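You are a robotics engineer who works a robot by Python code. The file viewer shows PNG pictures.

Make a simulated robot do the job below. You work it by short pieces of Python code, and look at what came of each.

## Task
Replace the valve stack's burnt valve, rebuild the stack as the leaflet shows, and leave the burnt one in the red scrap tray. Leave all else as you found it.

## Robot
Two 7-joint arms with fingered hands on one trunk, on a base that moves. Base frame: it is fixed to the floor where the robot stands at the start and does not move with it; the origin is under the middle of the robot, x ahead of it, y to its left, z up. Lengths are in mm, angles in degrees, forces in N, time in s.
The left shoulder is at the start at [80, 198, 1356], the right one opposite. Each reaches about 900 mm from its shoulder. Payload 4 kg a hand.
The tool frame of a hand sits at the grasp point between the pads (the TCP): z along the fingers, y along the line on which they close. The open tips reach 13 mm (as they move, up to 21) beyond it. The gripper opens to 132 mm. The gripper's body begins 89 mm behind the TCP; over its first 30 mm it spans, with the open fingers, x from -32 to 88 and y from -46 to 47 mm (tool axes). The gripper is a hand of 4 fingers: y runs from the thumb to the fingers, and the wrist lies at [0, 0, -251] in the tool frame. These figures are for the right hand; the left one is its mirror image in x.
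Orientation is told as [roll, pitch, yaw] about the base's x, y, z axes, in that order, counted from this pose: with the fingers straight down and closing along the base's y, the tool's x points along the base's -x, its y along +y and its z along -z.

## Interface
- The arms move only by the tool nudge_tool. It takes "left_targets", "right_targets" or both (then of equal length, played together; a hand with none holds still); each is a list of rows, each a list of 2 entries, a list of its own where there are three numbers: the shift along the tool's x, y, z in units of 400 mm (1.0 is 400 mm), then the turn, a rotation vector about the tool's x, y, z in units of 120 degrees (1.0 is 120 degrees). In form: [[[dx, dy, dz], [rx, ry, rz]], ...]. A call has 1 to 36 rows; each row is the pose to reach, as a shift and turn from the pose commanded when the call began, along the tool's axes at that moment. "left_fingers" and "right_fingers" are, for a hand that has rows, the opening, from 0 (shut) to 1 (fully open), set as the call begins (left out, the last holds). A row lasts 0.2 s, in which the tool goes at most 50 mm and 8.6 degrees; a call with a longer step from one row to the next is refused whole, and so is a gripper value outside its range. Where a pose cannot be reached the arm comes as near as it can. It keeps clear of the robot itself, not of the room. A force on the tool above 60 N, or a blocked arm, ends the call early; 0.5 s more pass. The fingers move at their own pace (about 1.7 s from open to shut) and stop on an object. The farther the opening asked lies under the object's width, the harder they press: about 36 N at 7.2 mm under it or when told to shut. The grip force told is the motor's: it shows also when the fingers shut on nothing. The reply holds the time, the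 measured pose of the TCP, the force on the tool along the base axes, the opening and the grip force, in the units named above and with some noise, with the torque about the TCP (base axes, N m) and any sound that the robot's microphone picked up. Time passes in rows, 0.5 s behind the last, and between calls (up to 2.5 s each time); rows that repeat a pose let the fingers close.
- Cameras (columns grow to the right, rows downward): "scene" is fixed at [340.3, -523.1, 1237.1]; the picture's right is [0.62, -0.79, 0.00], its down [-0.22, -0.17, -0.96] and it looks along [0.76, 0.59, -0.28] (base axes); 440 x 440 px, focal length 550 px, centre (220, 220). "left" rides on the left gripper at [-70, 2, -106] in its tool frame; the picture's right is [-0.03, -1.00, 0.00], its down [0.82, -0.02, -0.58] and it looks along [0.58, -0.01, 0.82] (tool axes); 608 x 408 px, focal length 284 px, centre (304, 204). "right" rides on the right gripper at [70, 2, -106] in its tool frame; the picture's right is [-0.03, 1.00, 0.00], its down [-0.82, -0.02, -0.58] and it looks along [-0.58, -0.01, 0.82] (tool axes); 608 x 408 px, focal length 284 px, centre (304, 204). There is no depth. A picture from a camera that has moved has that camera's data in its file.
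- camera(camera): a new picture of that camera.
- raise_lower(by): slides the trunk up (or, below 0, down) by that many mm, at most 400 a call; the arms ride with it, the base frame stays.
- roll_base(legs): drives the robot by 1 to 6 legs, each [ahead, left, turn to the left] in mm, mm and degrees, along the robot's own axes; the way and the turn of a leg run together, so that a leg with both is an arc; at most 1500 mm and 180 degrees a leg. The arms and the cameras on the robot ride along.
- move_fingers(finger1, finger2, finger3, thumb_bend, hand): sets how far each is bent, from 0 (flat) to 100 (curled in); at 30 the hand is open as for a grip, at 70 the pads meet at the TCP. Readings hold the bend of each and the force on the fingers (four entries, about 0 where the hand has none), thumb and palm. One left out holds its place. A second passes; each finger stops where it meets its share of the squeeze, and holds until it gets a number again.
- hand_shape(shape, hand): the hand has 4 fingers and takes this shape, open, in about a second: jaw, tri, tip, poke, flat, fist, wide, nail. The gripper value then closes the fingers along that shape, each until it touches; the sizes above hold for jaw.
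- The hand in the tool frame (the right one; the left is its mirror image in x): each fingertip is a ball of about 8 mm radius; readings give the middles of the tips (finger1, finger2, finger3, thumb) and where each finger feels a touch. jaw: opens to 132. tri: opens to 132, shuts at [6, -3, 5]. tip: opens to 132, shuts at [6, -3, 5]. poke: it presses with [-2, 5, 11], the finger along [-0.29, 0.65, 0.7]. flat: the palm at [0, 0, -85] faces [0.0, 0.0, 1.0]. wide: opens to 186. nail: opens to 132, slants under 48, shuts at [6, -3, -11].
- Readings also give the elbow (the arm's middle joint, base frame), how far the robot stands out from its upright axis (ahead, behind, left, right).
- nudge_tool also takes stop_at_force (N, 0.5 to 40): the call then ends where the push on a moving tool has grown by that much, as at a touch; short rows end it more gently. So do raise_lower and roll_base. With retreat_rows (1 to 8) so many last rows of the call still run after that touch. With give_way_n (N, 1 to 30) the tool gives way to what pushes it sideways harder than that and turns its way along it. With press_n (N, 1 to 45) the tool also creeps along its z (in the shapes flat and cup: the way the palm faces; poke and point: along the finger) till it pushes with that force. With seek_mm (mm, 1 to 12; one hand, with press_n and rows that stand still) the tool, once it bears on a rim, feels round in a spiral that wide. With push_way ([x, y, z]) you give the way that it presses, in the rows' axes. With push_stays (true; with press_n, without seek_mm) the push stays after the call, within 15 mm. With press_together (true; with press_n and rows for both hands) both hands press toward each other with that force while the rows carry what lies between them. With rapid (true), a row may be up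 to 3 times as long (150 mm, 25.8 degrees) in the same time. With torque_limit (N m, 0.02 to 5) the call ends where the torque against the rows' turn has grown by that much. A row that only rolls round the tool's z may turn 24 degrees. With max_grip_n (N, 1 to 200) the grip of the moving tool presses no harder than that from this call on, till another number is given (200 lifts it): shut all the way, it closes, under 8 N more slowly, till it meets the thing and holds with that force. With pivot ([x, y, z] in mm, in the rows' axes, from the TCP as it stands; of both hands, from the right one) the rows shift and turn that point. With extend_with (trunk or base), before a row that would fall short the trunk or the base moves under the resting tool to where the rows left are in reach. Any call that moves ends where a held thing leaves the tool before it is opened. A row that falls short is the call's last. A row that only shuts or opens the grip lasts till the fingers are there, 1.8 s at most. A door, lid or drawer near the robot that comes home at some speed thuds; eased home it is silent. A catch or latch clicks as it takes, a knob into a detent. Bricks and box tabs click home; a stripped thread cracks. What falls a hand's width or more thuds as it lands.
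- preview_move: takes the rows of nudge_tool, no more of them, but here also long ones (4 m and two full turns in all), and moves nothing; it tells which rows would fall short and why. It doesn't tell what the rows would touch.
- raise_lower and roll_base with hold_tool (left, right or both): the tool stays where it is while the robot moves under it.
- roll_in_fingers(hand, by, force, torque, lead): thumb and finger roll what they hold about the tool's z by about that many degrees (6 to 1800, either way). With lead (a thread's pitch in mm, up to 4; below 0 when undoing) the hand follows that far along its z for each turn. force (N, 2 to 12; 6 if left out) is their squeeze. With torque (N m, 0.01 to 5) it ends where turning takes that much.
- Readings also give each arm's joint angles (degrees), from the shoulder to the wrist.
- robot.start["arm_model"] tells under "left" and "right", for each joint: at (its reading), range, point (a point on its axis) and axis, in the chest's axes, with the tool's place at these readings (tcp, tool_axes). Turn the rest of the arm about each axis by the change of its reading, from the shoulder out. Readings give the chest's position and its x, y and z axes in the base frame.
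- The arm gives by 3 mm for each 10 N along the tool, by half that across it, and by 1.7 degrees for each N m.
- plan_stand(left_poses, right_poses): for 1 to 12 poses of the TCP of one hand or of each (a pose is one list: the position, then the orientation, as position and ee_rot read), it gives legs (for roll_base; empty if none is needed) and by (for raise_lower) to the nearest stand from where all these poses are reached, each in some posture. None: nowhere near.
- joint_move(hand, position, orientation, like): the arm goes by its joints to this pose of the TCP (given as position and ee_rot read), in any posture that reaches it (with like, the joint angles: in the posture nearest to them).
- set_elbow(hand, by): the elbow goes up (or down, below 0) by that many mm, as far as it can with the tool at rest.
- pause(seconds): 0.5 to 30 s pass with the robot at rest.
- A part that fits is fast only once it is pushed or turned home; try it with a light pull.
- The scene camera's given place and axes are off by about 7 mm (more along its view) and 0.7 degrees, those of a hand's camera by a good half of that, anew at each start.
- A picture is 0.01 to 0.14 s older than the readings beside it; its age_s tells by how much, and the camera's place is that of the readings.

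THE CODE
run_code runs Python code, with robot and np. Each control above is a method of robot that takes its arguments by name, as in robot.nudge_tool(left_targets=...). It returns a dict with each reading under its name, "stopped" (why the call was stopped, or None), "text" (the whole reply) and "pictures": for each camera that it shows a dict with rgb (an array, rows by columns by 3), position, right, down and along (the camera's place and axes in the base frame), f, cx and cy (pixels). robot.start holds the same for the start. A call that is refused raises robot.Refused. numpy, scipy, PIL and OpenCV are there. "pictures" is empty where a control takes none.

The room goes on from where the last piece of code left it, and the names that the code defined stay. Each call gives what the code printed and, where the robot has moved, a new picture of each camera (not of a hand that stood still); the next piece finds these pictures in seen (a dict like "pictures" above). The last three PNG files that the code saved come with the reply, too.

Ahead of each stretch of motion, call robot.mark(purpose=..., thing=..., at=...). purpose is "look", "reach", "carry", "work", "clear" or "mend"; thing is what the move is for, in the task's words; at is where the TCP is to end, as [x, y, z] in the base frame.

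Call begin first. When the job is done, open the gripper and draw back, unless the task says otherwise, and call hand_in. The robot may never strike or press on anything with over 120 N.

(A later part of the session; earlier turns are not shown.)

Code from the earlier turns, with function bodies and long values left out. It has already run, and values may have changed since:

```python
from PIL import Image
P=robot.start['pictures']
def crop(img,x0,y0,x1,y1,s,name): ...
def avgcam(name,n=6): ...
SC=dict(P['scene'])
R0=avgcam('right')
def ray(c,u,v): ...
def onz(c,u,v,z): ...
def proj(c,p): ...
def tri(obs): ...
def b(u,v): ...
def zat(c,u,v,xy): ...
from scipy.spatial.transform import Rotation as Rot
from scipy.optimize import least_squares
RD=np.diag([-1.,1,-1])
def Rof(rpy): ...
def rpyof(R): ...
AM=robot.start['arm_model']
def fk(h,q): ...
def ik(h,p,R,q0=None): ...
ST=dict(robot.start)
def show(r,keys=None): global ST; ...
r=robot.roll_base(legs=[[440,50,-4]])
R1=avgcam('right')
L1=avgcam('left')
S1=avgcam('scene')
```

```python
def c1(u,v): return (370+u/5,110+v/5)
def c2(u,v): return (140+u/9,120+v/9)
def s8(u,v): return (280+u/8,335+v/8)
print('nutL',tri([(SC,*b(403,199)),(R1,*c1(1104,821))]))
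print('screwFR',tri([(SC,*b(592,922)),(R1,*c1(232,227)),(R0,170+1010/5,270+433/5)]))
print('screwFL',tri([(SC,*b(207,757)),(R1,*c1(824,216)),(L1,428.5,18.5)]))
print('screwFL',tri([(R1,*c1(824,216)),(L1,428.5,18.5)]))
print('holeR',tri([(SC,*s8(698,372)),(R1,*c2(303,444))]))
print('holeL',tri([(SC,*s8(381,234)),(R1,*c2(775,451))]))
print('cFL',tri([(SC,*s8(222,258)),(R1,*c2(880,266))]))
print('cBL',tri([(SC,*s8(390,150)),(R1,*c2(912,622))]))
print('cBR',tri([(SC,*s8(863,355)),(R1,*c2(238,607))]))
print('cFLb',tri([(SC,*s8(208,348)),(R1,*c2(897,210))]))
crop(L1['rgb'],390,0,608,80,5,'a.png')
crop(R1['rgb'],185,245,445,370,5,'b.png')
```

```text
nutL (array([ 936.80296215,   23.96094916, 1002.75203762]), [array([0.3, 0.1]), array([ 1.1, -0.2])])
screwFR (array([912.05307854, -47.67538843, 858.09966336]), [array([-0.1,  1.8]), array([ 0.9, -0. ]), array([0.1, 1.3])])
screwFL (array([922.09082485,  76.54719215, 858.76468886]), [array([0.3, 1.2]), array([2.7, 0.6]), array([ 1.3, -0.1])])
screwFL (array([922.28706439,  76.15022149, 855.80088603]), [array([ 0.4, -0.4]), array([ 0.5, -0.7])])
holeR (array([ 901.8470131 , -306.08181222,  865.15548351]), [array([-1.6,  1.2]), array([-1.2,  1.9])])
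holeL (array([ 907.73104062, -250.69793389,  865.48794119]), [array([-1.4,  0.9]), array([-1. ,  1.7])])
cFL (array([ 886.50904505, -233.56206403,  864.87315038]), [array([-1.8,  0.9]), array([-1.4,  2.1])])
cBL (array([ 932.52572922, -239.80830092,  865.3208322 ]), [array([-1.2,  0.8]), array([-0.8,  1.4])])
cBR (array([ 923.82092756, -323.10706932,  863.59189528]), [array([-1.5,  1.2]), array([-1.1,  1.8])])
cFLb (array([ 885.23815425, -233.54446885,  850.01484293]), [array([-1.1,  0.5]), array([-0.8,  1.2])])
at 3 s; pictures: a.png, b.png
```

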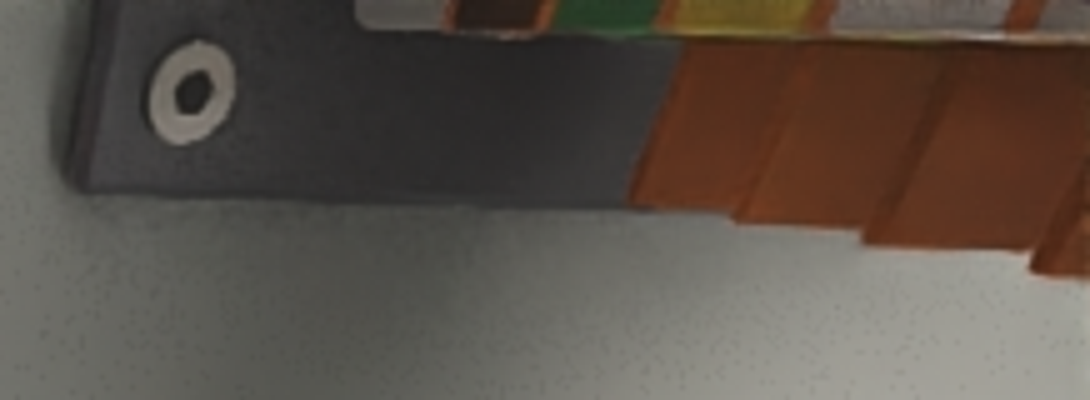

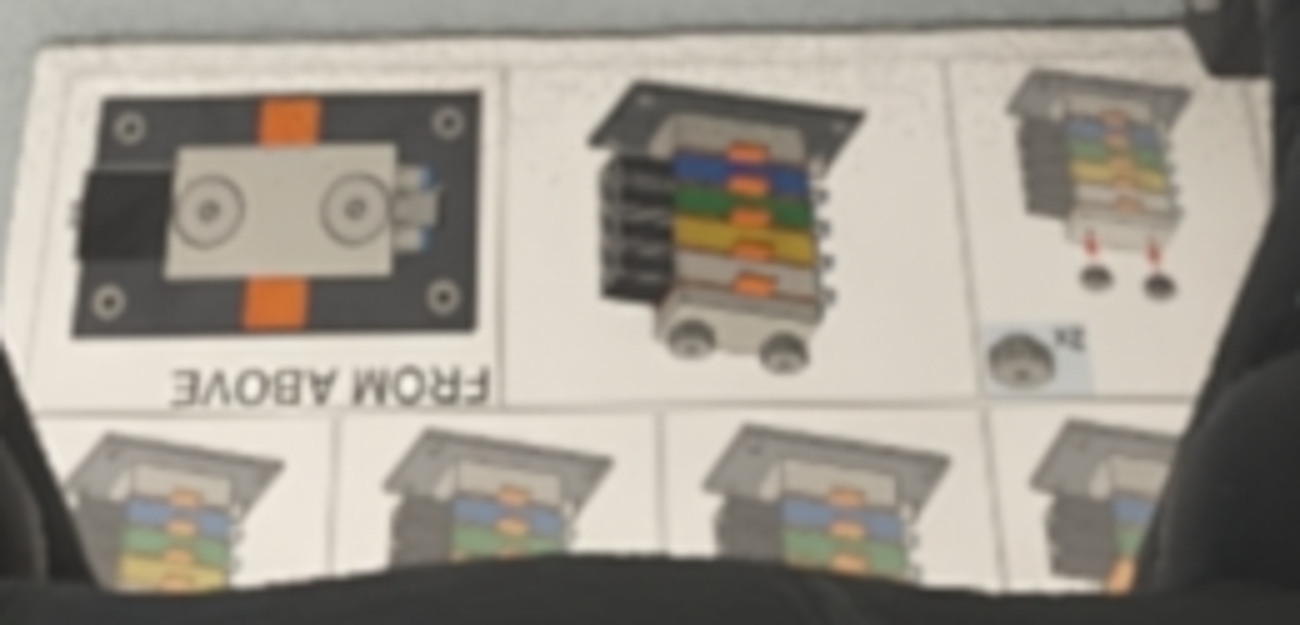

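```python
for z in [980,990,1000]:
    for p in [(947.7,-16,z),(952.3,39.6,z)]:
        print(p,proj(R1,p).round(1),(proj(SC,p)).round(1))
print(b(403,199),b(582,250),c1(1104,821))
print('nutR',tri([(SC,*b(582,252)),(R1,*c1(1104,821))]))
```

```text
(947.7, -16, 980) [505.3 263.9] [202.7 235.9]
(952.3, 39.6, 980) [579.  263.1] [177.4 228.5]
(947.7, -16, 990) [513.2 274.1] [202.6 229.6]
(952.3, 39.6, 990) [589.7 273.3] [177.3 222.4]
(947.7, -16, 1000) [521.7 285.1] [202.6 223.2]
(952.3, 39.6, 1000) [601.4 284.3] [177.2 216.3]
(177.57142857142856, 218.42857142857142) (203.14285714285714, 225.71428571428572) (590.8, 274.2)
nutR (array([ 922.59989724,  -15.912946  , 1011.46091372]), [array([-11.7,  -6.4]), array([-43.6,  -0.4])])
at 3 s; pictures: none, as the robot has not moved
```

```python
CMD={h:(np.array(ST[h+'_position'],float),Rof(ST[h+'_ee_rot'])) for h in ['left','right']}
def meas(h): return np.array(ST[h+'_position'],float),Rof(ST[h+'_ee_rot'])
def path(h,wps,step=42,rstep=7.5,n=None,ease=True):
    """wps: list of (pos,rpy|R|None); returns list of (p,R)"""
    p0,R0_=CMD[h]; K=[(p0,R0_)]
    for p,r_ in wps:
        R=K[-1][1] if r_ is None else (np.array(r_) if np.ndim(r_)==2 else Rof(r_))
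        K.append((np.array(p,float),R))
    L=[max(np.linalg.norm(K[i+1][0]-K[i][0])/step,np.degrees(Rot.from_matrix(K[i+1][1]@K[i][1].T).magnitude())/rstep,1e-6) for i in range(len(K)-1)]
    S=np.r_[0,np.cumsum(L)]
    need=int(np.ceil(S[-1]))
    if ease: need+=2 if need>2 else 1
    n=max(n or 0,need)
    w=np.ones(n)
    if ease and n>3: w[0]=w[-1]=0.35; w[1]=w[-2]=0.8 if n>4 else 1
    s=np.cumsum(w)/w.sum()*S[-1]
    out=[]
    for x in s:
        i=min(np.searchsorted(S,x,side='right')-1,len(L)-1); f=min((x-S[i])/L[i],1)
        dR=Rot.from_matrix(K[i+1][1]@K[i][1].T).as_rotvec()
        out.append((K[i][0]+f*(K[i+1][0]-K[i][0]),Rot.from_rotvec(dR*f).as_matrix()@K[i][1]))
    return out
def rows(h,poses):
    p0,R0_=CMD[h]
    return [[(R0_.T@(p-p0)/400).tolist(),(np.degrees(Rot.from_matrix(R0_.T@R).as_rotvec())/120).tolist()] for p,R in poses]
def play(left=None,right=None,preview=False,**kw):
    a={}
    n=max(len(x) for x in (left,right) if x)
    D={}
    for h,x in (('left',left),('right',right)):
        if x:
            x=x+[x[-1]]*(n-len(x)); D[h]=x; a[h+'_targets']=rows(h,x)
    if preview:
        print(robot.preview_move(**a)['text']); return
    r=robot.nudge_tool(**a,**kw); show(r,list(D))
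    for h in D:
        if r['stopped'] or 'press_n' in kw or 'give_way_n' in kw: CMD[h]=meas(h)
        else:
            CMD[h]=D[h][-1]
            e=meas(h)[0]-CMD[h][0]
            print(h,'err',e.round(1))
    return r
YAW=85.4
pl=path('left',[((952,62,1075),(0,0,YAW))]); pr=path('right',[((938,-150,1060),(0,0,YAW))])
play(pl,pr,preview=True)
robot.mark(purpose='reach',thing='left nut',at=[952,62,1075])
r=robot.hand_shape(shape='tip',hand='left'); show(r,['left']); print(r['left_fingertips'])
r=play(pl,pr,left_fingers=0.45)
print(r['left_fingertips'],r['left_joint angles'],r['right_joint angles'])
```

```text
every row is in reach
left fingertips at the last pose, as now bent (base frame): [[881.0, 86.0, 1071.0], [878.0, 50.0, 1071.0], [1026.0, 38.0, 1071.0], [1029.0, 74.0, 1071.0]]
right fingertips at the last pose, as now bent (base frame): [[864.0, -161.0, 1054.0], [867.0, -126.0, 1054.0], [1015.0, -138.0, 1054.0], [1012.0, -173.0, 1054.0]]
stopped: None
left [867.0, 168.8, 992.5] [0.0, 0.0, -4.1] F [-0.2, 0.6, -0.2] T [0.06, -0.01, 0.01] w 131.7 grip 0.0 [0.0, 0.0, 0.0, 0.1, 0.0, 0.1]
t: 4.0
[[-17.4, 73.1, 5.0], [17.8, 73.8, 5.4], [17.0, -74.0, 5.0], [-18.2, -74.0, 4.6]]
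stopped: None
left [953.6, 64.0, 1074.2] [0.5, 0.1, 85.2] F [0.2, 0.2, 0.3] T [-0.02, -0.01, 0.01] w 58.7 grip 0.1 [0.1, 0.1, 0.1, 0.0, 0.0, 0.0]
right [938.9, -148.8, 1058.0] [-0.1, -0.1, 85.5] F [-0.1, 0.2, 0.3] T [-0.01, 0.0, -0.01] w 132.2 grip 0.0 [0.1, 0.1, 0.0, 0.1, 0.0, 0.0]
t: 8.0 | left joints allow a turn about the tool's z of: [120.0, -230.0] | right joints allow a turn about the tool's z of: [240.0, -110.0]
left err [ 1.6  2.  -0.8]
right err [ 0.9  1.2 -2. ]
[[-18.0, 36.1, 5.3], [17.6, 37.0, 6.1], [18.4, -37.1, 5.2], [-18.2, -38.8, 4.6]] [-16.5, 1.6, 85.6, 31.0, 104.8, 165.1, -59.4] [-6.5, -5.9, 91.9, 29.3, 114.9, 154.0, -58.3]
at 8 s; pictures: scene, right, left
```

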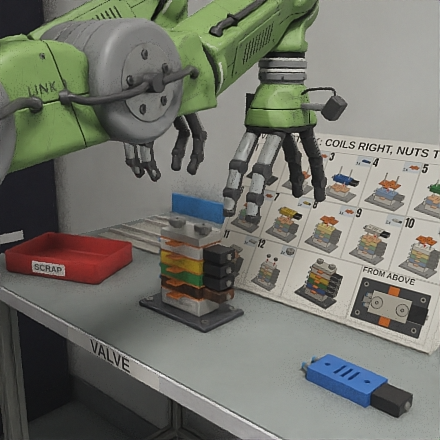

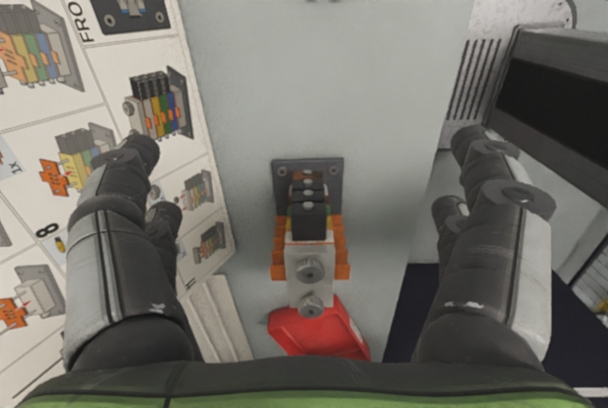

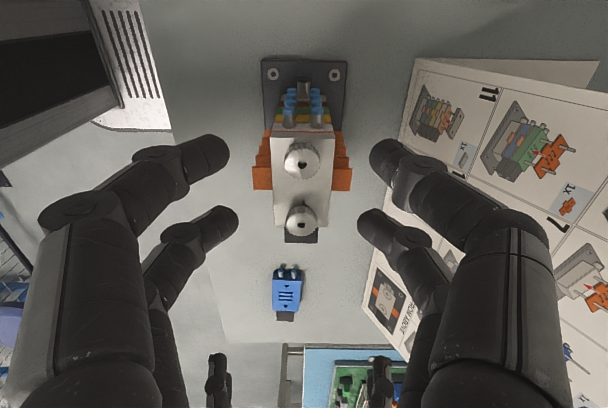

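```python
R2=avgcam('right'); L2=avgcam('left'); S2=avgcam('scene')
for c,h in ((R2,'right'),(L2,'left')): c['pose']=meas(h); c['h']=h
def gcrop(c,x0,y0,x1,y1,s,name,marks=(),gamma=1.0,grid=10):
    from PIL import ImageDraw
    a=c['rgb'][y0:y1,x0:x1]
    if gamma!=1: a=(255*(a/255.)**gamma).astype(np.uint8)
    im=Image.fromarray(a).resize((int((x1-x0)*s),int((y1-y0)*s)),Image.BICUBIC)
    d=ImageDraw.Draw(im)
    if grid:
        for x in range((x0//grid+1)*grid,x1,grid):
            d.line([((x-x0)*s,0),((x-x0)*s,8)],fill=(255,255,0)); d.text(((x-x0)*s+2,8),str(x),fill=(255,255,0))
        for y in range((y0//grid+1)*grid,y1,grid):
            d.line([(0,(y-y0)*s),(8,(y-y0)*s)],fill=(255,255,0)); d.text((10,(y-y0)*s-4),str(y),fill=(255,255,0))
    for m in marks:
        m=np.atleast_2d(m); q=[((u-x0)*s,(v-y0)*s) for u,v in m]
        if len(q)==1:
            u,v=q[0]; d.line([(u-6,v),(u+6,v)],fill=(255,0,255)); d.line([(u,v-6),(u,v+6)],fill=(255,0,255))
        else: d.line(q,fill=(255,0,255))
    im.save(name)
gcrop(L2,240,50,370,250,6,'a.png',gamma=0.8)
gcrop(R2,255,150,365,330,7,'b.png')
```

```text
at 8 s; pictures: a.png, b.png
```

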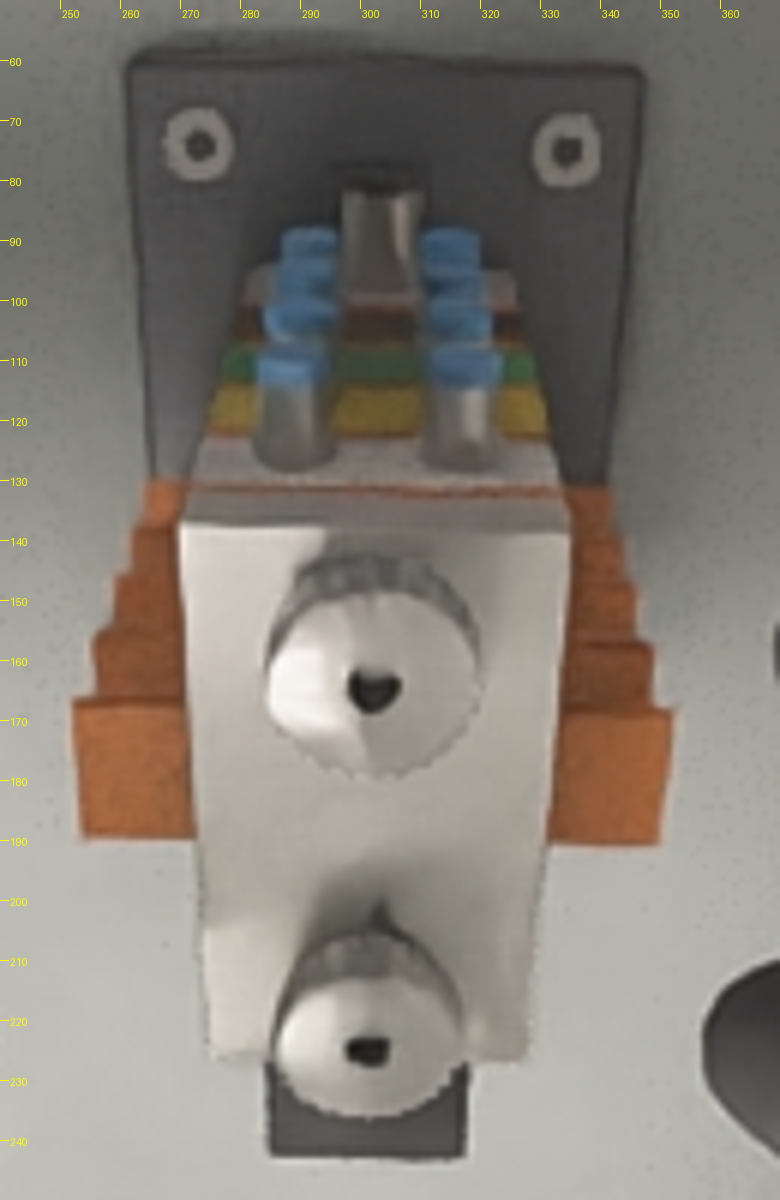

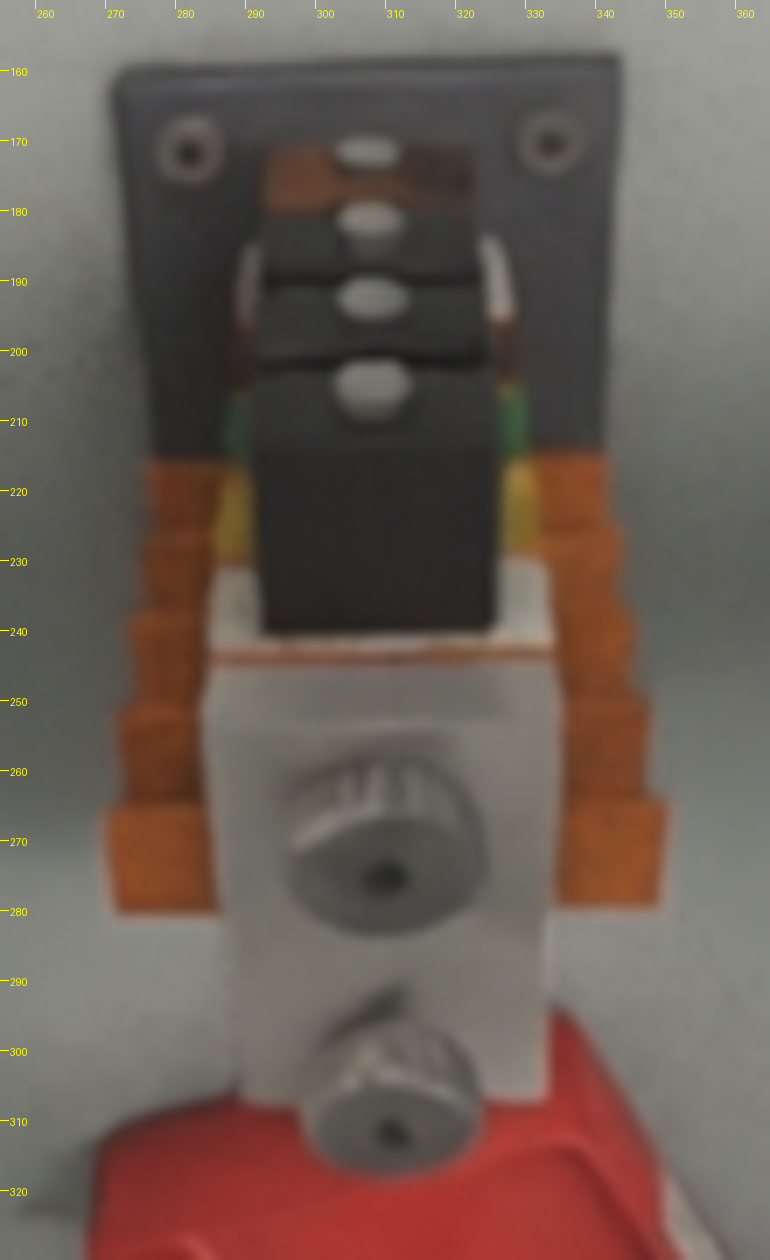

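```python
for c,h in ((R0,'right'),(R1,'right'),(L1,'left')): c['h']=h
SC['h']='scene'
def corr(c,e):
    """apply mount error e (3 shift mm, 3 rot deg; camera axes)"""
    M=np.array([c['right'],c['down'],c['along']],float).T
    U,_,Vt=np.linalg.svd(M); M=U@Vt
    M2=M@Rot.from_rotvec(np.radians(e[3:])).as_matrix()
    d=dict(c); d['position']=np.array(c['position'])+M@e[:3]; d['right'],d['down'],d['along']=M2.T
    return d
G0=dict(X=950,Y=12,psi=-4.6,W=24,L=42,zt=980,zn=992,rs=28,tw=11,te=42,g0=880,gp=22,sa=33,sl=62,zs=857,
        VX=905,VY=-278,Vpsi=-6,Vz=865,Zt=847)
def SP(g,a,l,z):
    c,s=np.cos(np.radians(g['psi'])),np.sin(np.radians(g['psi'])); return np.array([g['X']+c*a-s*l,g['Y']+s*a+c*l,z])
def VP(g,a,l,z):
    c,s=np.cos(np.radians(g['Vpsi'])),np.sin(np.radians(g['Vpsi'])); return np.array([g['VX']+c*a-s*l,g['VY']+s*a+c*l,z])
OBS=[]
def ob(c,uv,f,w=1): OBS.append((c,np.array(uv,float),f,w))
scr=lambda i,j:(lambda g:SP(g,i*g['sa'],j*g['sl'],g['zs']))
top=lambda i,j:(lambda g:SP(g,i*g['W'],j*g['L'],g['zt']))
tab=lambda i,j,k:(lambda g:SP(g,i*g['te'],j*g['tw'],g['g0']+k*g['gp']))
nut=lambda j:(lambda g:SP(g,0,j*g['rs'],g['zn']))
vh=lambda j:(lambda g:VP(g,0,j*g['rs'],g['Vz']))
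vc=lambda i,j:(lambda g:VP(g,i*g['W'],j*g['L'],g['Vz']))
vb=lambda i,j:(lambda g:VP(g,i*g['W'],j*g['L'],g['Zt']))
A=lambda u,v:(240+u/6,50+v/6); B=lambda u,v:(255+u/7,150+v/7)
for uv,f in [((199,146),scr(-1,1)),((568,151),scr(1,1)),((180,525),top(-1,1)),((570,530),top(1,1)),((211,1060),top(-1,-1)),((525,1060),top(1,-1)),
  ((73,703),tab(-1,1,4)),((82,838),tab(-1,-1,4)),((674,710),tab(1,1,4)),((657,845),tab(1,-1,4)),
  ((93,636),tab(-1,1,3)),((115,577),tab(-1,1,2)),((132,528),tab(-1,1,1)),((145,483),tab(-1,1,0)),
  ((654,645),tab(1,1,3)),((637,584),tab(1,1,2)),((623,534),tab(1,1,1)),((612,488),tab(1,1,0)),((374,690),nut(1)),((367,1050),nut(-1))]: ob(L2,A(*uv),f)
for uv,f in [((190,152),scr(1,-1)),((551,143),scr(-1,-1)),((202,727),top(1,-1)),((563,720),top(-1,-1)),((240,1104),top(1,1)),((548,1100),top(-1,1)),
  ((104,807),tab(1,-1,4)),((117,914),tab(1,1,4)),((669,800),tab(-1,-1,4)),((658,908),tab(-1,1,4)),
  ((116,712),tab(1,-1,3)),((130,615),tab(1,-1,2)),((140,538),tab(1,-1,1)),((146,460),tab(1,-1,0)),
  ((651,698),tab(-1,-1,3)),((636,608),tab(-1,-1,2)),((623,527),tab(-1,-1,1)),((610,455),tab(-1,-1,0)),((385,877),nut(-1)),((393,1134),nut(1))]: ob(R2,B(*uv),f)
ob(R1,c1(232,227),scr(-1,-1)); ob(R1,c1(824,216),scr(-1,1)); ob(R1,c1(1104,821),nut(1))
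ob(L1,(390+193/5,92/5),scr(-1,1))
for uv,f in [((303,444),vh(-1)),((775,451),vh(1)),((880,266),vc(-1,1)),((912,622),vc(1,1)),((238,607),vc(1,-1)),((897,210),vb(-1,1))]: ob(R1,c2(*uv),f)
for uv,f in [((698,372),vh(-1)),((381,234),vh(1)),((222,258),vc(-1,1)),((390,150),vc(1,1)),((863,355),vc(1,-1)),((700,472),vc(-1,-1)),((208,348),vb(-1,1)),((685,582),vb(-1,-1))]: ob(SC,s8(*uv),f)
for uv,f in [((592,922),scr(-1,-1)),((207,757),scr(-1,1)),((783,824),scr(1,-1)),((403,199),nut(1)),((555,345),top(-1,-1)),((288,272),top(-1,1))]: ob(SC,b(*uv),f,0.7)
def fit(verbose=True):
    global G,E
    keys=list(G0); x0=np.r_[[G0[k] for k in keys],np.zeros(18)]
    def un(x): return dict(zip(keys,x)),dict(left=x[-18:-12],right=x[-12:-6],scene=x[-6:])
    def f(x):
        g,e=un(x); cc={}; o=[]
        for c,uv,fn,w in OBS:
            if id(c) not in cc: cc[id(c)]=corr(c,e[c['h']])
            o+=list((proj(cc[id(c)],fn(g))-uv)*w/0.5)
        return np.r_[o,e['left'][:3]/2.5,e['left'][3:]/0.3,e['right'][:3]/2.5,e['right'][3:]/0.3,e['scene'][:3]/6,e['scene'][3:]/0.5,(x[:len(keys)]-x0[:len(keys)])/100]
    s=least_squares(f,x0,loss='soft_l1',f_scale=2); G,E=un(s.x)
    sd=np.sqrt(np.diag(np.linalg.inv(s.jac.T@s.jac)))
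    if verbose:
        print({k:f'{G[k]:.1f}±{sd[i]:.1f}' for i,k in enumerate(keys)}); print({k:v.round(2) for k,v in E.items()})
        res=s.fun[:2*len(OBS)].reshape(-1,2)*0.5; print('rms',np.sqrt((res**2).mean()),[(i,res[i].round(1)) for i in range(len(res)) if np.abs(res[i]).max()>1.2])
fit()
def C(c): return corr(c,E[c['h']])
print(onz(C(L2),*A(267,690),G['zn'])-onz(C(L2),*A(482,690),G['zn']))
```

```text
{'X': '949.5±0.4', 'Y': '11.5±0.3', 'psi': '-4.7±0.1', 'W': '23.8±0.2', 'L': '42.0±0.2', 'zt': '981.0±2.2', 'zn': '995.5±2.2', 'rs': '27.9±0.2', 'tw': '11.2±0.2', 'te': '41.7±0.1', 'g0': '884.0±2.3', 'gp': '21.0±0.2', 'sa': '32.0±0.3', 'sl': '62.2±0.3', 'zs': '859.4±2.3', 'VX': '902.1±0.8', 'VY': '-279.6±0.7', 'Vpsi': '-7.3±0.3', 'Vz': '865.8±2.5', 'Zt': '849.2±2.6'}
{'left': array([ 2.15, -2.04,  2.06,  0.27, -0.27,  0.52]), 'right': array([-0.27,  1.11, -5.63, -0.02, -0.21,  0.23]), 'scene': array([-7.91,  6.98,  0.27,  0.36,  0.48, -0.18])}
rms 0.3198881521664321 []
[-25.71366555   1.6649439    0.        ]
at 8 s; pictures: none, as the robot has not moved
```

```python
def ball(c,p,r=8):
    o=np.array(c['position']); d=p-o; D=np.linalg.norm(d); d/=D
    e1=np.cross(d,[0.3,0.2,0.9]); e1/=np.linalg.norm(e1); e2=np.cross(d,e1)
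    rr=r*np.sqrt(1-(r/D)**2); cen=p-d*r*r/D
    t=np.linspace(0,2*np.pi,40)
    return proj(c,cen+rr*(np.outer(np.cos(t),e1)+np.outer(np.sin(t),e2)))
def tips(h):
    p,R=meas(h); return [p+R@np.array(t) for t in ST[h+'_fingertips']]
gcrop(L2,150,110,460,270,4,'a.png',marks=[ball(C(L2),t) for t in tips('left')],gamma=0.6)
gcrop(R2,100,110,520,250,3,'b.png',marks=[ball(C(R2),t) for t in tips('right')],gamma=0.6)
gcrop(S2,110,90,340,250,5,'c.png',marks=[ball(C(S2|{'h':'scene'}),t) for t in tips('right')+tips('left')],gamma=0.7)
```

```text
at 8 s; pictures: a.png, b.png, c.png
```

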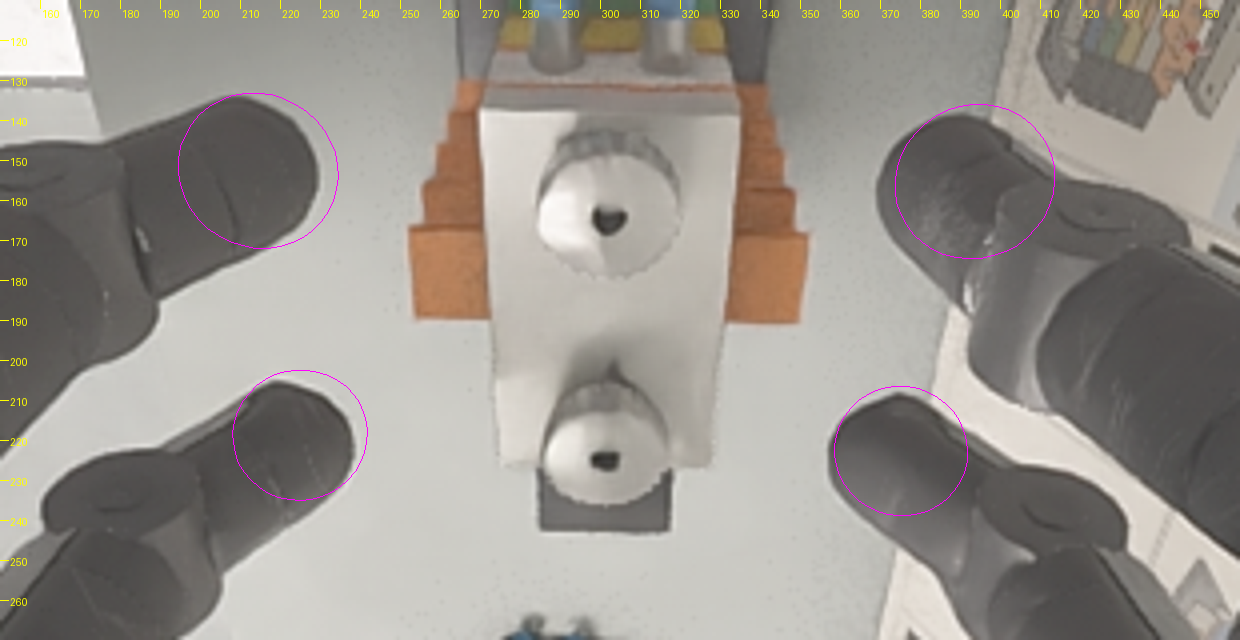

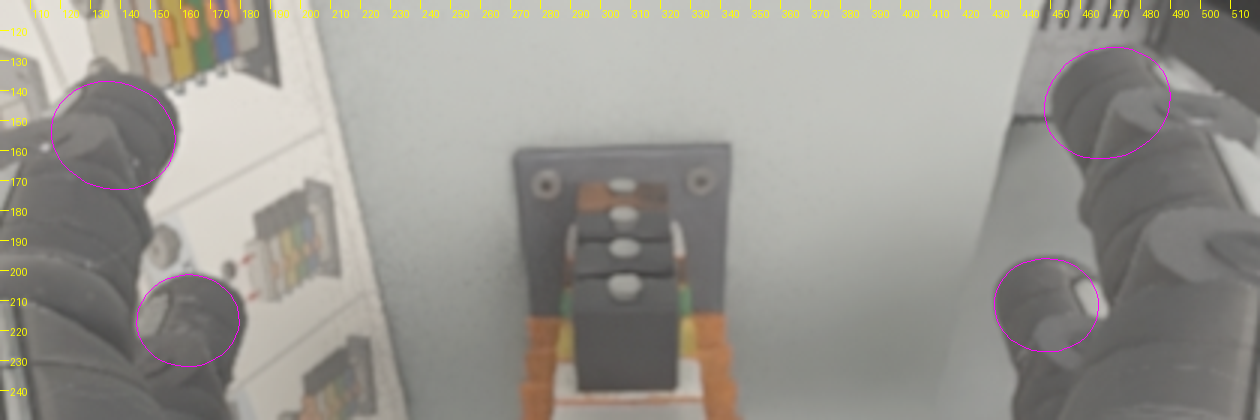

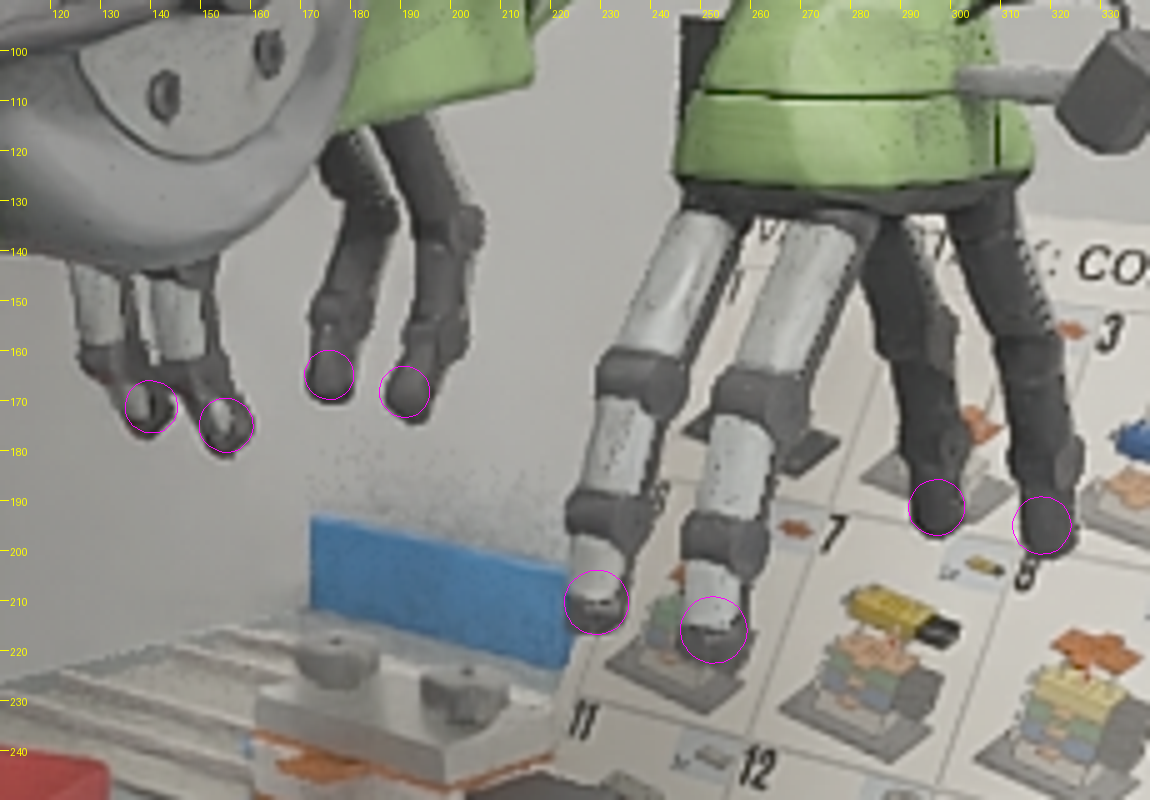

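```python
def campose(c,h):
    """tool pose from the picture's nominal camera data"""
    M=np.array([c['right'],c['down'],c['along']],float).T
    R=M@MT[h].T; U,_,Vt=np.linalg.svd(R); R=U@Vt
    return np.array(c['position'])-R@PT[h],R
MT={};PT={}
for h in ['left','right']:
    c=P[h]; R=Rof(robot.start[h+'_ee_rot']); 
    print(h,R.T@(np.array(c['position'])-robot.start[h+'_position']),(R.T@np.array([c['right'],c['down'],c['along']]).T).round(4))
for c,h in ((R2,'right'),(L2,'left')):
    p,R=c['pose']; print(h,R.T@(np.array(c['position'])-p),(R.T@np.array([c['right'],c['down'],c['along']]).T).round(4))
```

```text
left [ -70.3    3.5 -108.8] [[-2.430e-02  8.157e-01  5.780e-01]
 [-9.997e-01 -1.940e-02 -1.470e-02]
 [-7.000e-04 -5.782e-01  8.159e-01]]
right [  69.69692678    1.8216468  -107.        ] [[-0.0268 -0.8166 -0.5766]
 [ 0.9997 -0.0225 -0.0146]
 [-0.0011 -0.5767  0.817 ]]
right [  69.03709927    2.49060342 -106.82516473] [[-0.0244 -0.8161 -0.5775]
 [ 0.9997 -0.0212 -0.0122]
 [-0.0022 -0.5776  0.8163]]
left [ -68.84718035    2.22028934 -107.60504669] [[-0.0268  0.8163  0.577 ]
 [-0.9996 -0.0203 -0.0179]
 [-0.0028 -0.5773  0.8166]]
at 8 s; pictures: none, as the robot has not moved
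```

```python
for h in ['left','right']:
    L=[robot.camera(camera=h)['pictures'][h] for i in range(6)]
    print(h,np.array([l['position'] for l in L]),np.array([l['along'] for l in L]))
    print(seen[h]['position'],seen[h]['along'])
print(ST['text'])
print(robot.start['text'][:300])
```

```text
left [[ 958.1  132.9 1181.7]
 [ 958.1  132.9 1181.7]
 [ 958.1  132.9 1181.7]
 [ 958.1  132.9 1181.7]
 [ 958.1  132.9 1181.7]
 [ 958.1  132.9 1181.7]] [[-0.0377 -0.5773 -0.8157]
 [-0.0377 -0.5773 -0.8157]
 [-0.0377 -0.5773 -0.8157]
 [-0.0377 -0.5773 -0.8157]
 [-0.0377 -0.5773 -0.8157]
 [-0.0377 -0.5773 -0.8157]]
[ 958.1  132.9 1181.7] [-0.0377 -0.5773 -0.8157]
right [[ 930.8 -217.6 1164.7]
 [ 930.8 -217.6 1164.7]
 [ 930.8 -217.6 1164.7]
 [ 930.8 -217.6 1164.7]
 [ 930.8 -217.6 1164.7]
 [ 930.8 -217.6 1164.7]] [[ 0.059   0.5761 -0.8153]
 [ 0.059   0.5761 -0.8153]
 [ 0.059   0.5761 -0.8153]
 [ 0.059   0.5761 -0.8153]
 [ 0.059   0.5761 -0.8153]
 [ 0.059   0.5761 -0.8153]]
[ 930.8 -217.6 1164.7] [ 0.059   0.5761 -0.8153]
t: 8.0
left_position: [953.6, 64.0, 1074.2]
left_ee_rot: [0.5, 0.1, 85.2]
left_contact_force: [0.2, 0.2, 0.3]
left_ft_torque: [-0.02, -0.01, 0.01]
left_width: 58.7
left_finger_force: 0.1
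left_shape: tip
left_bend: [52.0, 52.0, 52.0, 52.0]
left_finger forces: [0.1, 0.1, 0.1, 0.0, 0.0, 0.0]
left_fingertips: [[-18.0, 36.1, 5.3], [17.6, 37.0, 6.1], [18.4, -37.1, 5.2], [-18.2, -38.8, 4.6]]
left_joint angles: [-16.5, 1.6, 85.6, 31.0, 104.8, 165.1, -59.4]
left_elbow: [684.1, 164.5, 1214.5]
right_position: [938.9, -148.8, 1058.0]
right_ee_rot: [-0.1, -0.1, 85.5]
right_contact_force: [-0.1, 0.2, 0.3]
right_ft_torque: [-0.01, 0.0, -0.01]
right_width: 132.2
right_finger_force: 0.0
right_shape: jaw
right_bend: [30.0, 30.0, 30.0, 30.0]
right_finger forces: [0.1, 0.1, 0.0, 0.1, 0.0, 0.0]
right_fingertips: [[18.3, 73.3, 5.0], [-18.5, 74.1, 4.8], [-17.9, -74.1, 5.6], [17.6, -73.7, 5.0]]
right_joint angles: [-6.5, -5.9, 91.9, 29.3, 114.9, 154.0, -58.3]
right_elbow: [646.2, -162.3, 1212.8]
left joints allow a turn about the tool's z of: [120.0, -230.0]
right joints allow a turn about the tool's z of: [240.0, -110.0]
trunk travel left (down, up): [-765.0, 75.0]
robot x, y, heading: [426.3, 32.7, -4.0]
stands out: [608.0, 275.0, 282.0, 275.0]
chest position: [429.3, 34.5, 1355.0]
chest axes: [[0.9974, -0.0721, -0.0024], [0.0721, 0.9974, 0.0002], [0.0023, -0.0004, 1.0]]
t: 0.0
left_position: [427.6, 165.0, 992.0]
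left_ee_rot: [0.0, 0.0, 0.0]
left_contact_force: [-0.3, 0.4, -0.3]
left_ft_torque: [-0.03, 0.01, 0.01]
left_width: 131.7
left_finger_force: 0.0
left_shape: jaw
left_bend: [30.0, 30.0, 30.0, 30.0]
left_finger forces: [0.0, 0.0, 0.0, 0.0, 0.0, 0.0]
left_fing
at 8 s; pictures: none, as the robot has not moved
```

```python
def mount(sx):
    p=np.array([70*sx,1.8,-106.4]); al=np.array([-0.577*sx,-0.0148,0.8166]); al/=np.linalg.norm(al)
    ri=np.array([-0.0257,sx*0.9997,0]); ri-=al*(ri@al); ri/=np.linalg.norm(ri)
    return p,np.array([ri,np.cross(al,ri),al]).T
for h,sx in (('left',-1),('right',1)): PT[h],MT[h]=mount(sx)
print(MT['left'].round(4))
for c,h in ((L2,'left'),(R2,'right')):
    p,R=campose(c,h); print(h,p.round(1),rpyof(R).round(2),CMD[h][0],meas(h)[0])
# tip observations (centres as seen)
seenL=[proj(C(L2),t)+d for t,d in zip(tips('left'),[(-4.5,1),(-3.3,1.7),(-3,2),(-4.5,2.7)])]
seenR=[proj(C(R2),t)+d for t,d in zip(tips('right'),[(0,0.3),(0.3,0.5),(1.3,0),(0.7,-0.5)])]
print(np.round(seenL,1),np.round(seenR,1))
seenS=[proj(C(SC),t)+(-0.2,0.4) for t in tips('right')+tips('left')]
S2['h']='scene'
tl=[(-18,37.3,5.2),(18,37.3,5.2),(18,-37.3,5.2),(-18,-37.3,5.2)]; tr=[(18,74,5),(-18,74,5),(-18,-74,5),(18,-74,5)]
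for c,h,T,SS,S_ in ((L2,'left',tl,seenL,seenS[4:]),(R2,'right',tr,seenR,seenS[:4])):
    p,R=campose(c,h)
    for t,uv,us in zip(T,SS,S_):
        q=p+R@np.array(t); ob(c,uv,(lambda q:(lambda g:q))(q),0.5); ob(S2,us,(lambda q:(lambda g:q))(q),0.7)
fit()
```

```text
[[-0.0257  0.8163  0.577 ]
 [-0.9997 -0.021  -0.0148]
 [ 0.     -0.5772  0.8166]]
left [ 953.5   62.9 1075.4] [ 0.34  0.1  85.27] [ 952.   62. 1075.] [ 953.6   64.  1074.2]
right [ 938.  -147.7 1058.5] [ 3.000e-02 -1.300e-01  8.557e+01] [ 938. -150. 1060.] [ 938.9 -148.8 1058. ]
[[210.5 153.9]
 [222.  220.4]
 [372.1 224.7]
 [388.8 158.3]] [[468.5 144.9]
 [448.7 212.2]
 [164.3 216.9]
 [139.1 154.9]]
{'X': '949.5±0.3', 'Y': '11.4±0.2', 'psi': '-4.6±0.1', 'W': '23.8±0.1', 'L': '41.9±0.2', 'zt': '982.0±0.5', 'zn': '996.5±0.4', 'rs': '27.8±0.2', 'tw': '11.2±0.2', 'te': '41.7±0.1', 'g0': '884.8±0.8', 'gp': '21.1±0.2', 'sa': '32.0±0.2', 'sl': '62.2±0.2', 'zs': '860.4±0.7', 'VX': '901.4±0.6', 'VY': '-279.2±0.5', 'Vpsi': '-7.4±0.3', 'Vz': '867.6±0.9', 'Zt': '851.0±1.1'}
{'left': array([ 3.01, -0.93,  1.57,  0.38, -0.42,  0.4 ]), 'right': array([ 0.97,  2.56, -6.57,  0.16, -0.43,  0.27]), 'scene': array([-11.29,   6.01,   1.17,   0.38,   0.71,  -0.23])}
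rms 0.35567730858255237 [(68, array([ 1.2, -0.4]))]
at 8 s; pictures: none, as the robot has not moved
```

```python
def toolcam(h):
    c=dict(position=PT[h],right=MT[h][:,0],down=MT[h][:,1],along=MT[h][:,2],f=284.1,cx=304,cy=204)
    return corr(c,E[h])
def onx(c,u,v,x):
    o,d=ray(c,u,v); return o+d*(x-o[0])/d[0]
gcrop(L2,0,110,304,408,4,'a.png',gamma=0.55,grid=20)
gcrop(R2,400,110,608,408,4,'b.png',gamma=0.55,grid=20)
```

```text
at 8 s; pictures: a.png, b.png
```

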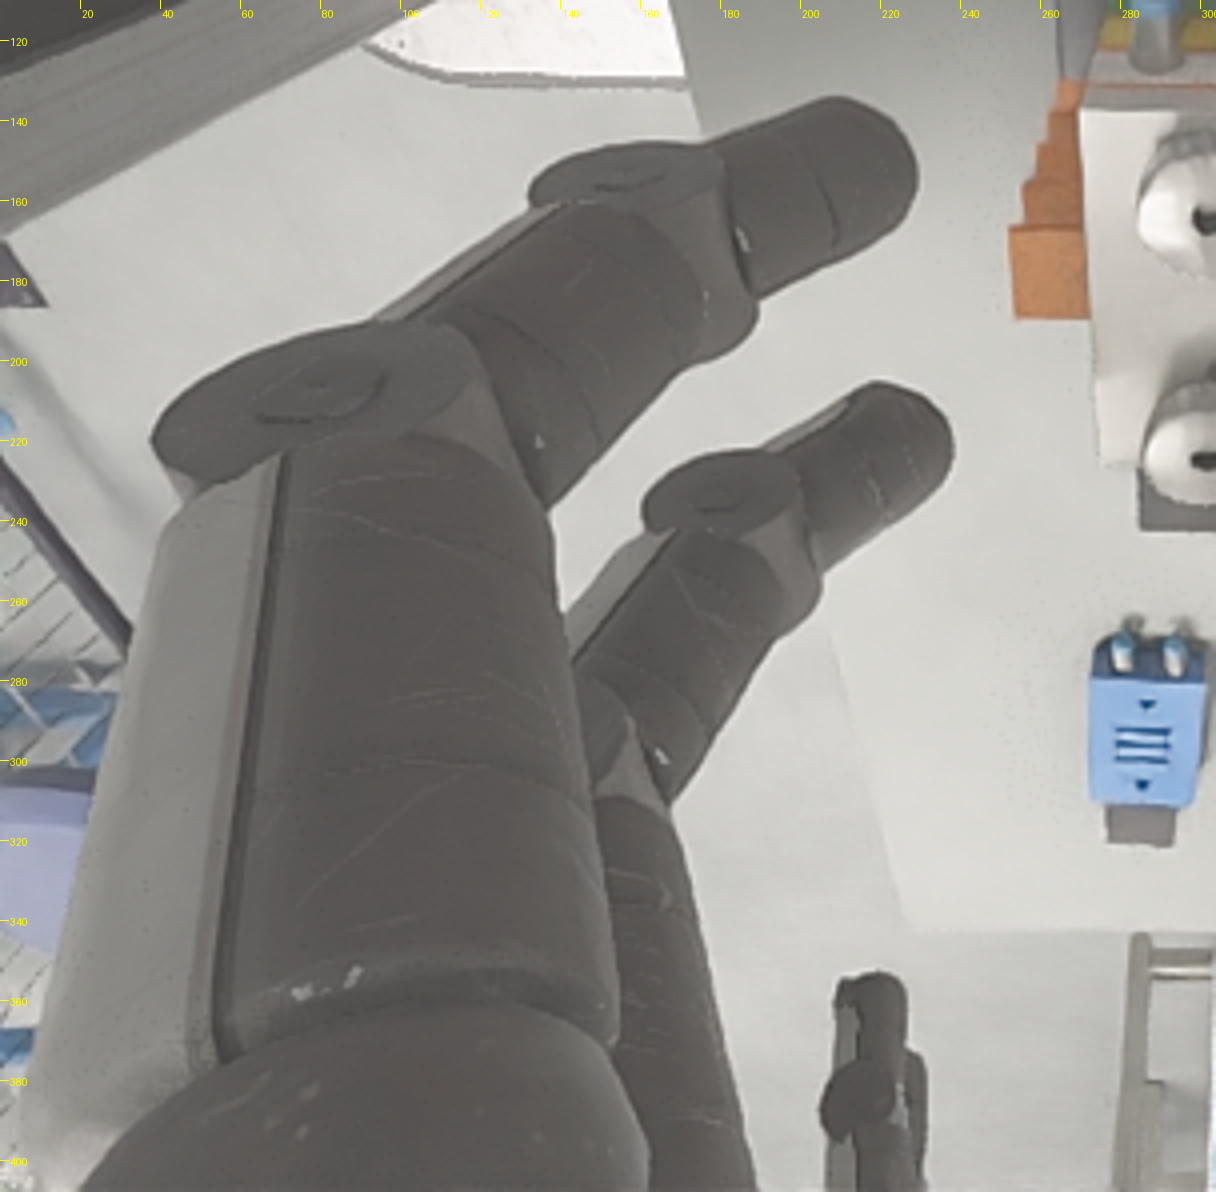

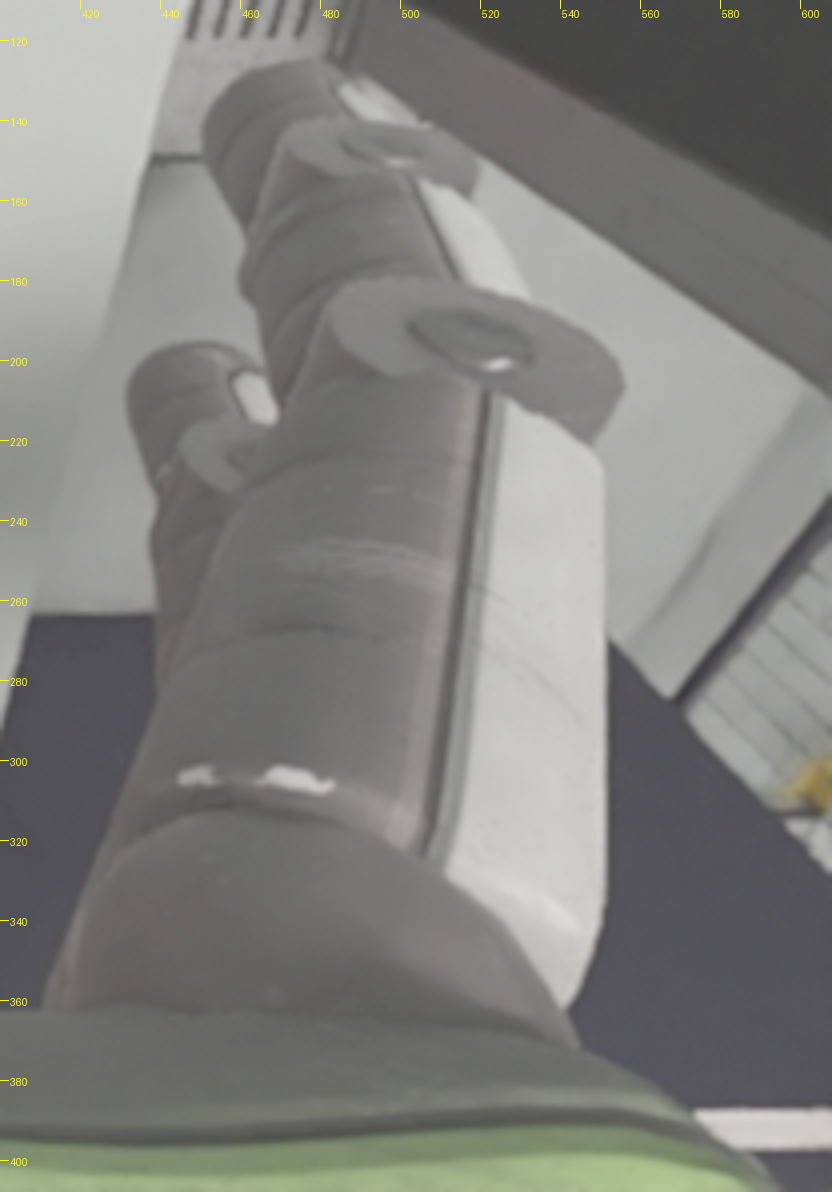

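```python
tc=toolcam('left')
for x in [-27,-28]:
    print('distal',onx(tc,628/4,110+175/4,x).round(1),'mid',onx(tc,320/4,110+397/4,x).round(1),'far distal',onx(tc,720/4,110+492/4,x+36-0).round(1))
print('disc size',onx(tc,530/4,110+192/4,-27.5),onx(tc,722/4,110+165/4,-27.5),onx(tc,152/4,110+440/4,-27.5),onx(tc,482/4,110+355/4,-27.5))
tc=toolcam('right')
print('distal',onx(tc,400+382/4,110+150/4,27.5).round(1),'mid',onx(tc,400+472/4,110+338/4,27.5).round(1))
```

```text
distal [-27.   49.4 -13.7] mid [-27.   54.7 -46.7] far distal [  9.   49.7 -13.9]
distal [-28.   48.2 -15.8] mid [-28.   53.4 -48. ] far distal [  8.   49.1 -15. ]
disc size [-27.5         55.40955628 -18.31729236] [-27.5         41.57003597 -12.45164428] [-27.5         61.02158775 -51.84907534] [-27.5         46.6008046  -42.47171966]
distal [ 27.5  69.5 -18.2] mid [ 27.5  59.2 -48.4]
at 8 s; pictures: none, as the robot has not moved
```

```python
def real(h,c=None):
    c=c or robot.camera(camera=h)['pictures'][h]
    return campose(c,h)
def rep(h):
    p,R=real(h); print(h,'real',p.round(1),rpyof(R).round(2),'cmd',CMD[h][0].round(1),rpyof(CMD[h][1]).round(2),'d',(p-CMD[h][0]).round(1)); return p,R
NL=SP(G,0,27.9,996.5); NR=SP(G,0,-27.9,996.5); print(NL,NR)
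robot.mark(purpose='reach',thing='left nut',at=NL.round(0).tolist())
pl=path('left',[(NL+[-1,-0.5,16],(0,0,-15))])
r=play(pl,left_fingers=22/132)
rep('left'); print(r['left_fingertips'],r['left_joint angles'])
```

```text
[951.78436709  39.24675287 996.5       ] [947.26429157 -16.3698716  996.5       ]
stopped: None
left [952.4, 38.7, 1013.2] [0.1, 0.4, -15.0] F [0.6, 0.1, 0.2] T [-0.04, -0.01, 0.02] w 21.3 grip 0.0 [0.1, 0.0, 0.0, 0.0, 0.1, 0.0]
t: 11.6 | left joints allow a turn about the tool's z of: [40.0, -320.0]
left err [ 1.6 -0.   0.7]
left real [ 953.1   39.6 1014.3] [ -0.03   0.43 -15.01] cmd [ 950.8   38.7 1012.5] [  0.   0. -15.] d [2.3 0.9 1.8]
[[-18.7, 18.7, 4.7], [18.4, 19.1, 4.7], [18.0, -19.4, 4.8], [-18.3, -18.4, 5.1]] [-19.4, -1.1, 87.8, 19.9, 128.8, 136.2, -132.7]
at 12 s; pictures: scene, left
```

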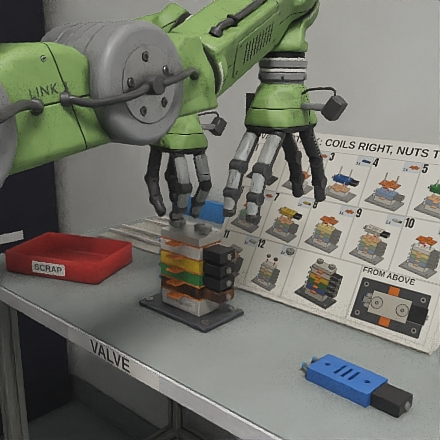

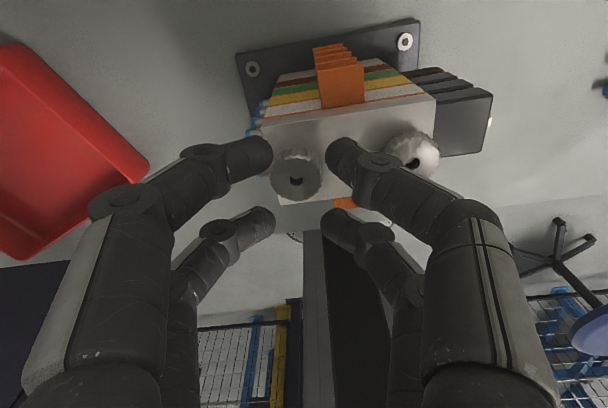

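```python
def snap(h,n=4):
    c=avgcam(h,n); c['h']=h; return c
def circ(c,p,r,R=np.eye(3)):
    t=np.linspace(0,2*np.pi,40); return proj(c,np.array(p)+r*(np.outer(np.cos(t),R[:,0])+np.outer(np.sin(t),R[:,1])))
def rect(c,f,a0,a1,l0,l1,z): return proj(c,np.array([f(G,a,l,z) for a,l in [(a0,l0),(a1,l0),(a1,l1),(a0,l1),(a0,l0)]]))
def stackmarks(c):
    c=C(c); M=[rect(c,SP,-24,24,-42,42,G['zt']),rect(c,SP,-42,42,-11,11,G['g0']+4*G['gp'])]
    for j in (-1,1):
        p=SP(G,0,28*j,G['zn']); M+=[circ(c,p,13),proj(c,p)]
        for i in (-1,1): M.append(proj(c,SP(G,i*G['sa'],j*G['sl'],G['zs'])))
    return M
def tipmarks(c,h):
    p,R=real(h); return [ball(C(c),p+R@np.array(t)) for t in ST[h+'_fingertips']]
L3=snap('left'); R3=snap('right')
gcrop(L3,225,10,500,260,4.5,'a.png',marks=stackmarks(L3)+tipmarks(L3,'left'),gamma=0.7)
gcrop(R3,245,220,375,370,7,'b.png',marks=stackmarks(R3)+tipmarks(R3,'left'),gamma=0.7)
```

```text
at 12 s; pictures: a.png, b.png
```

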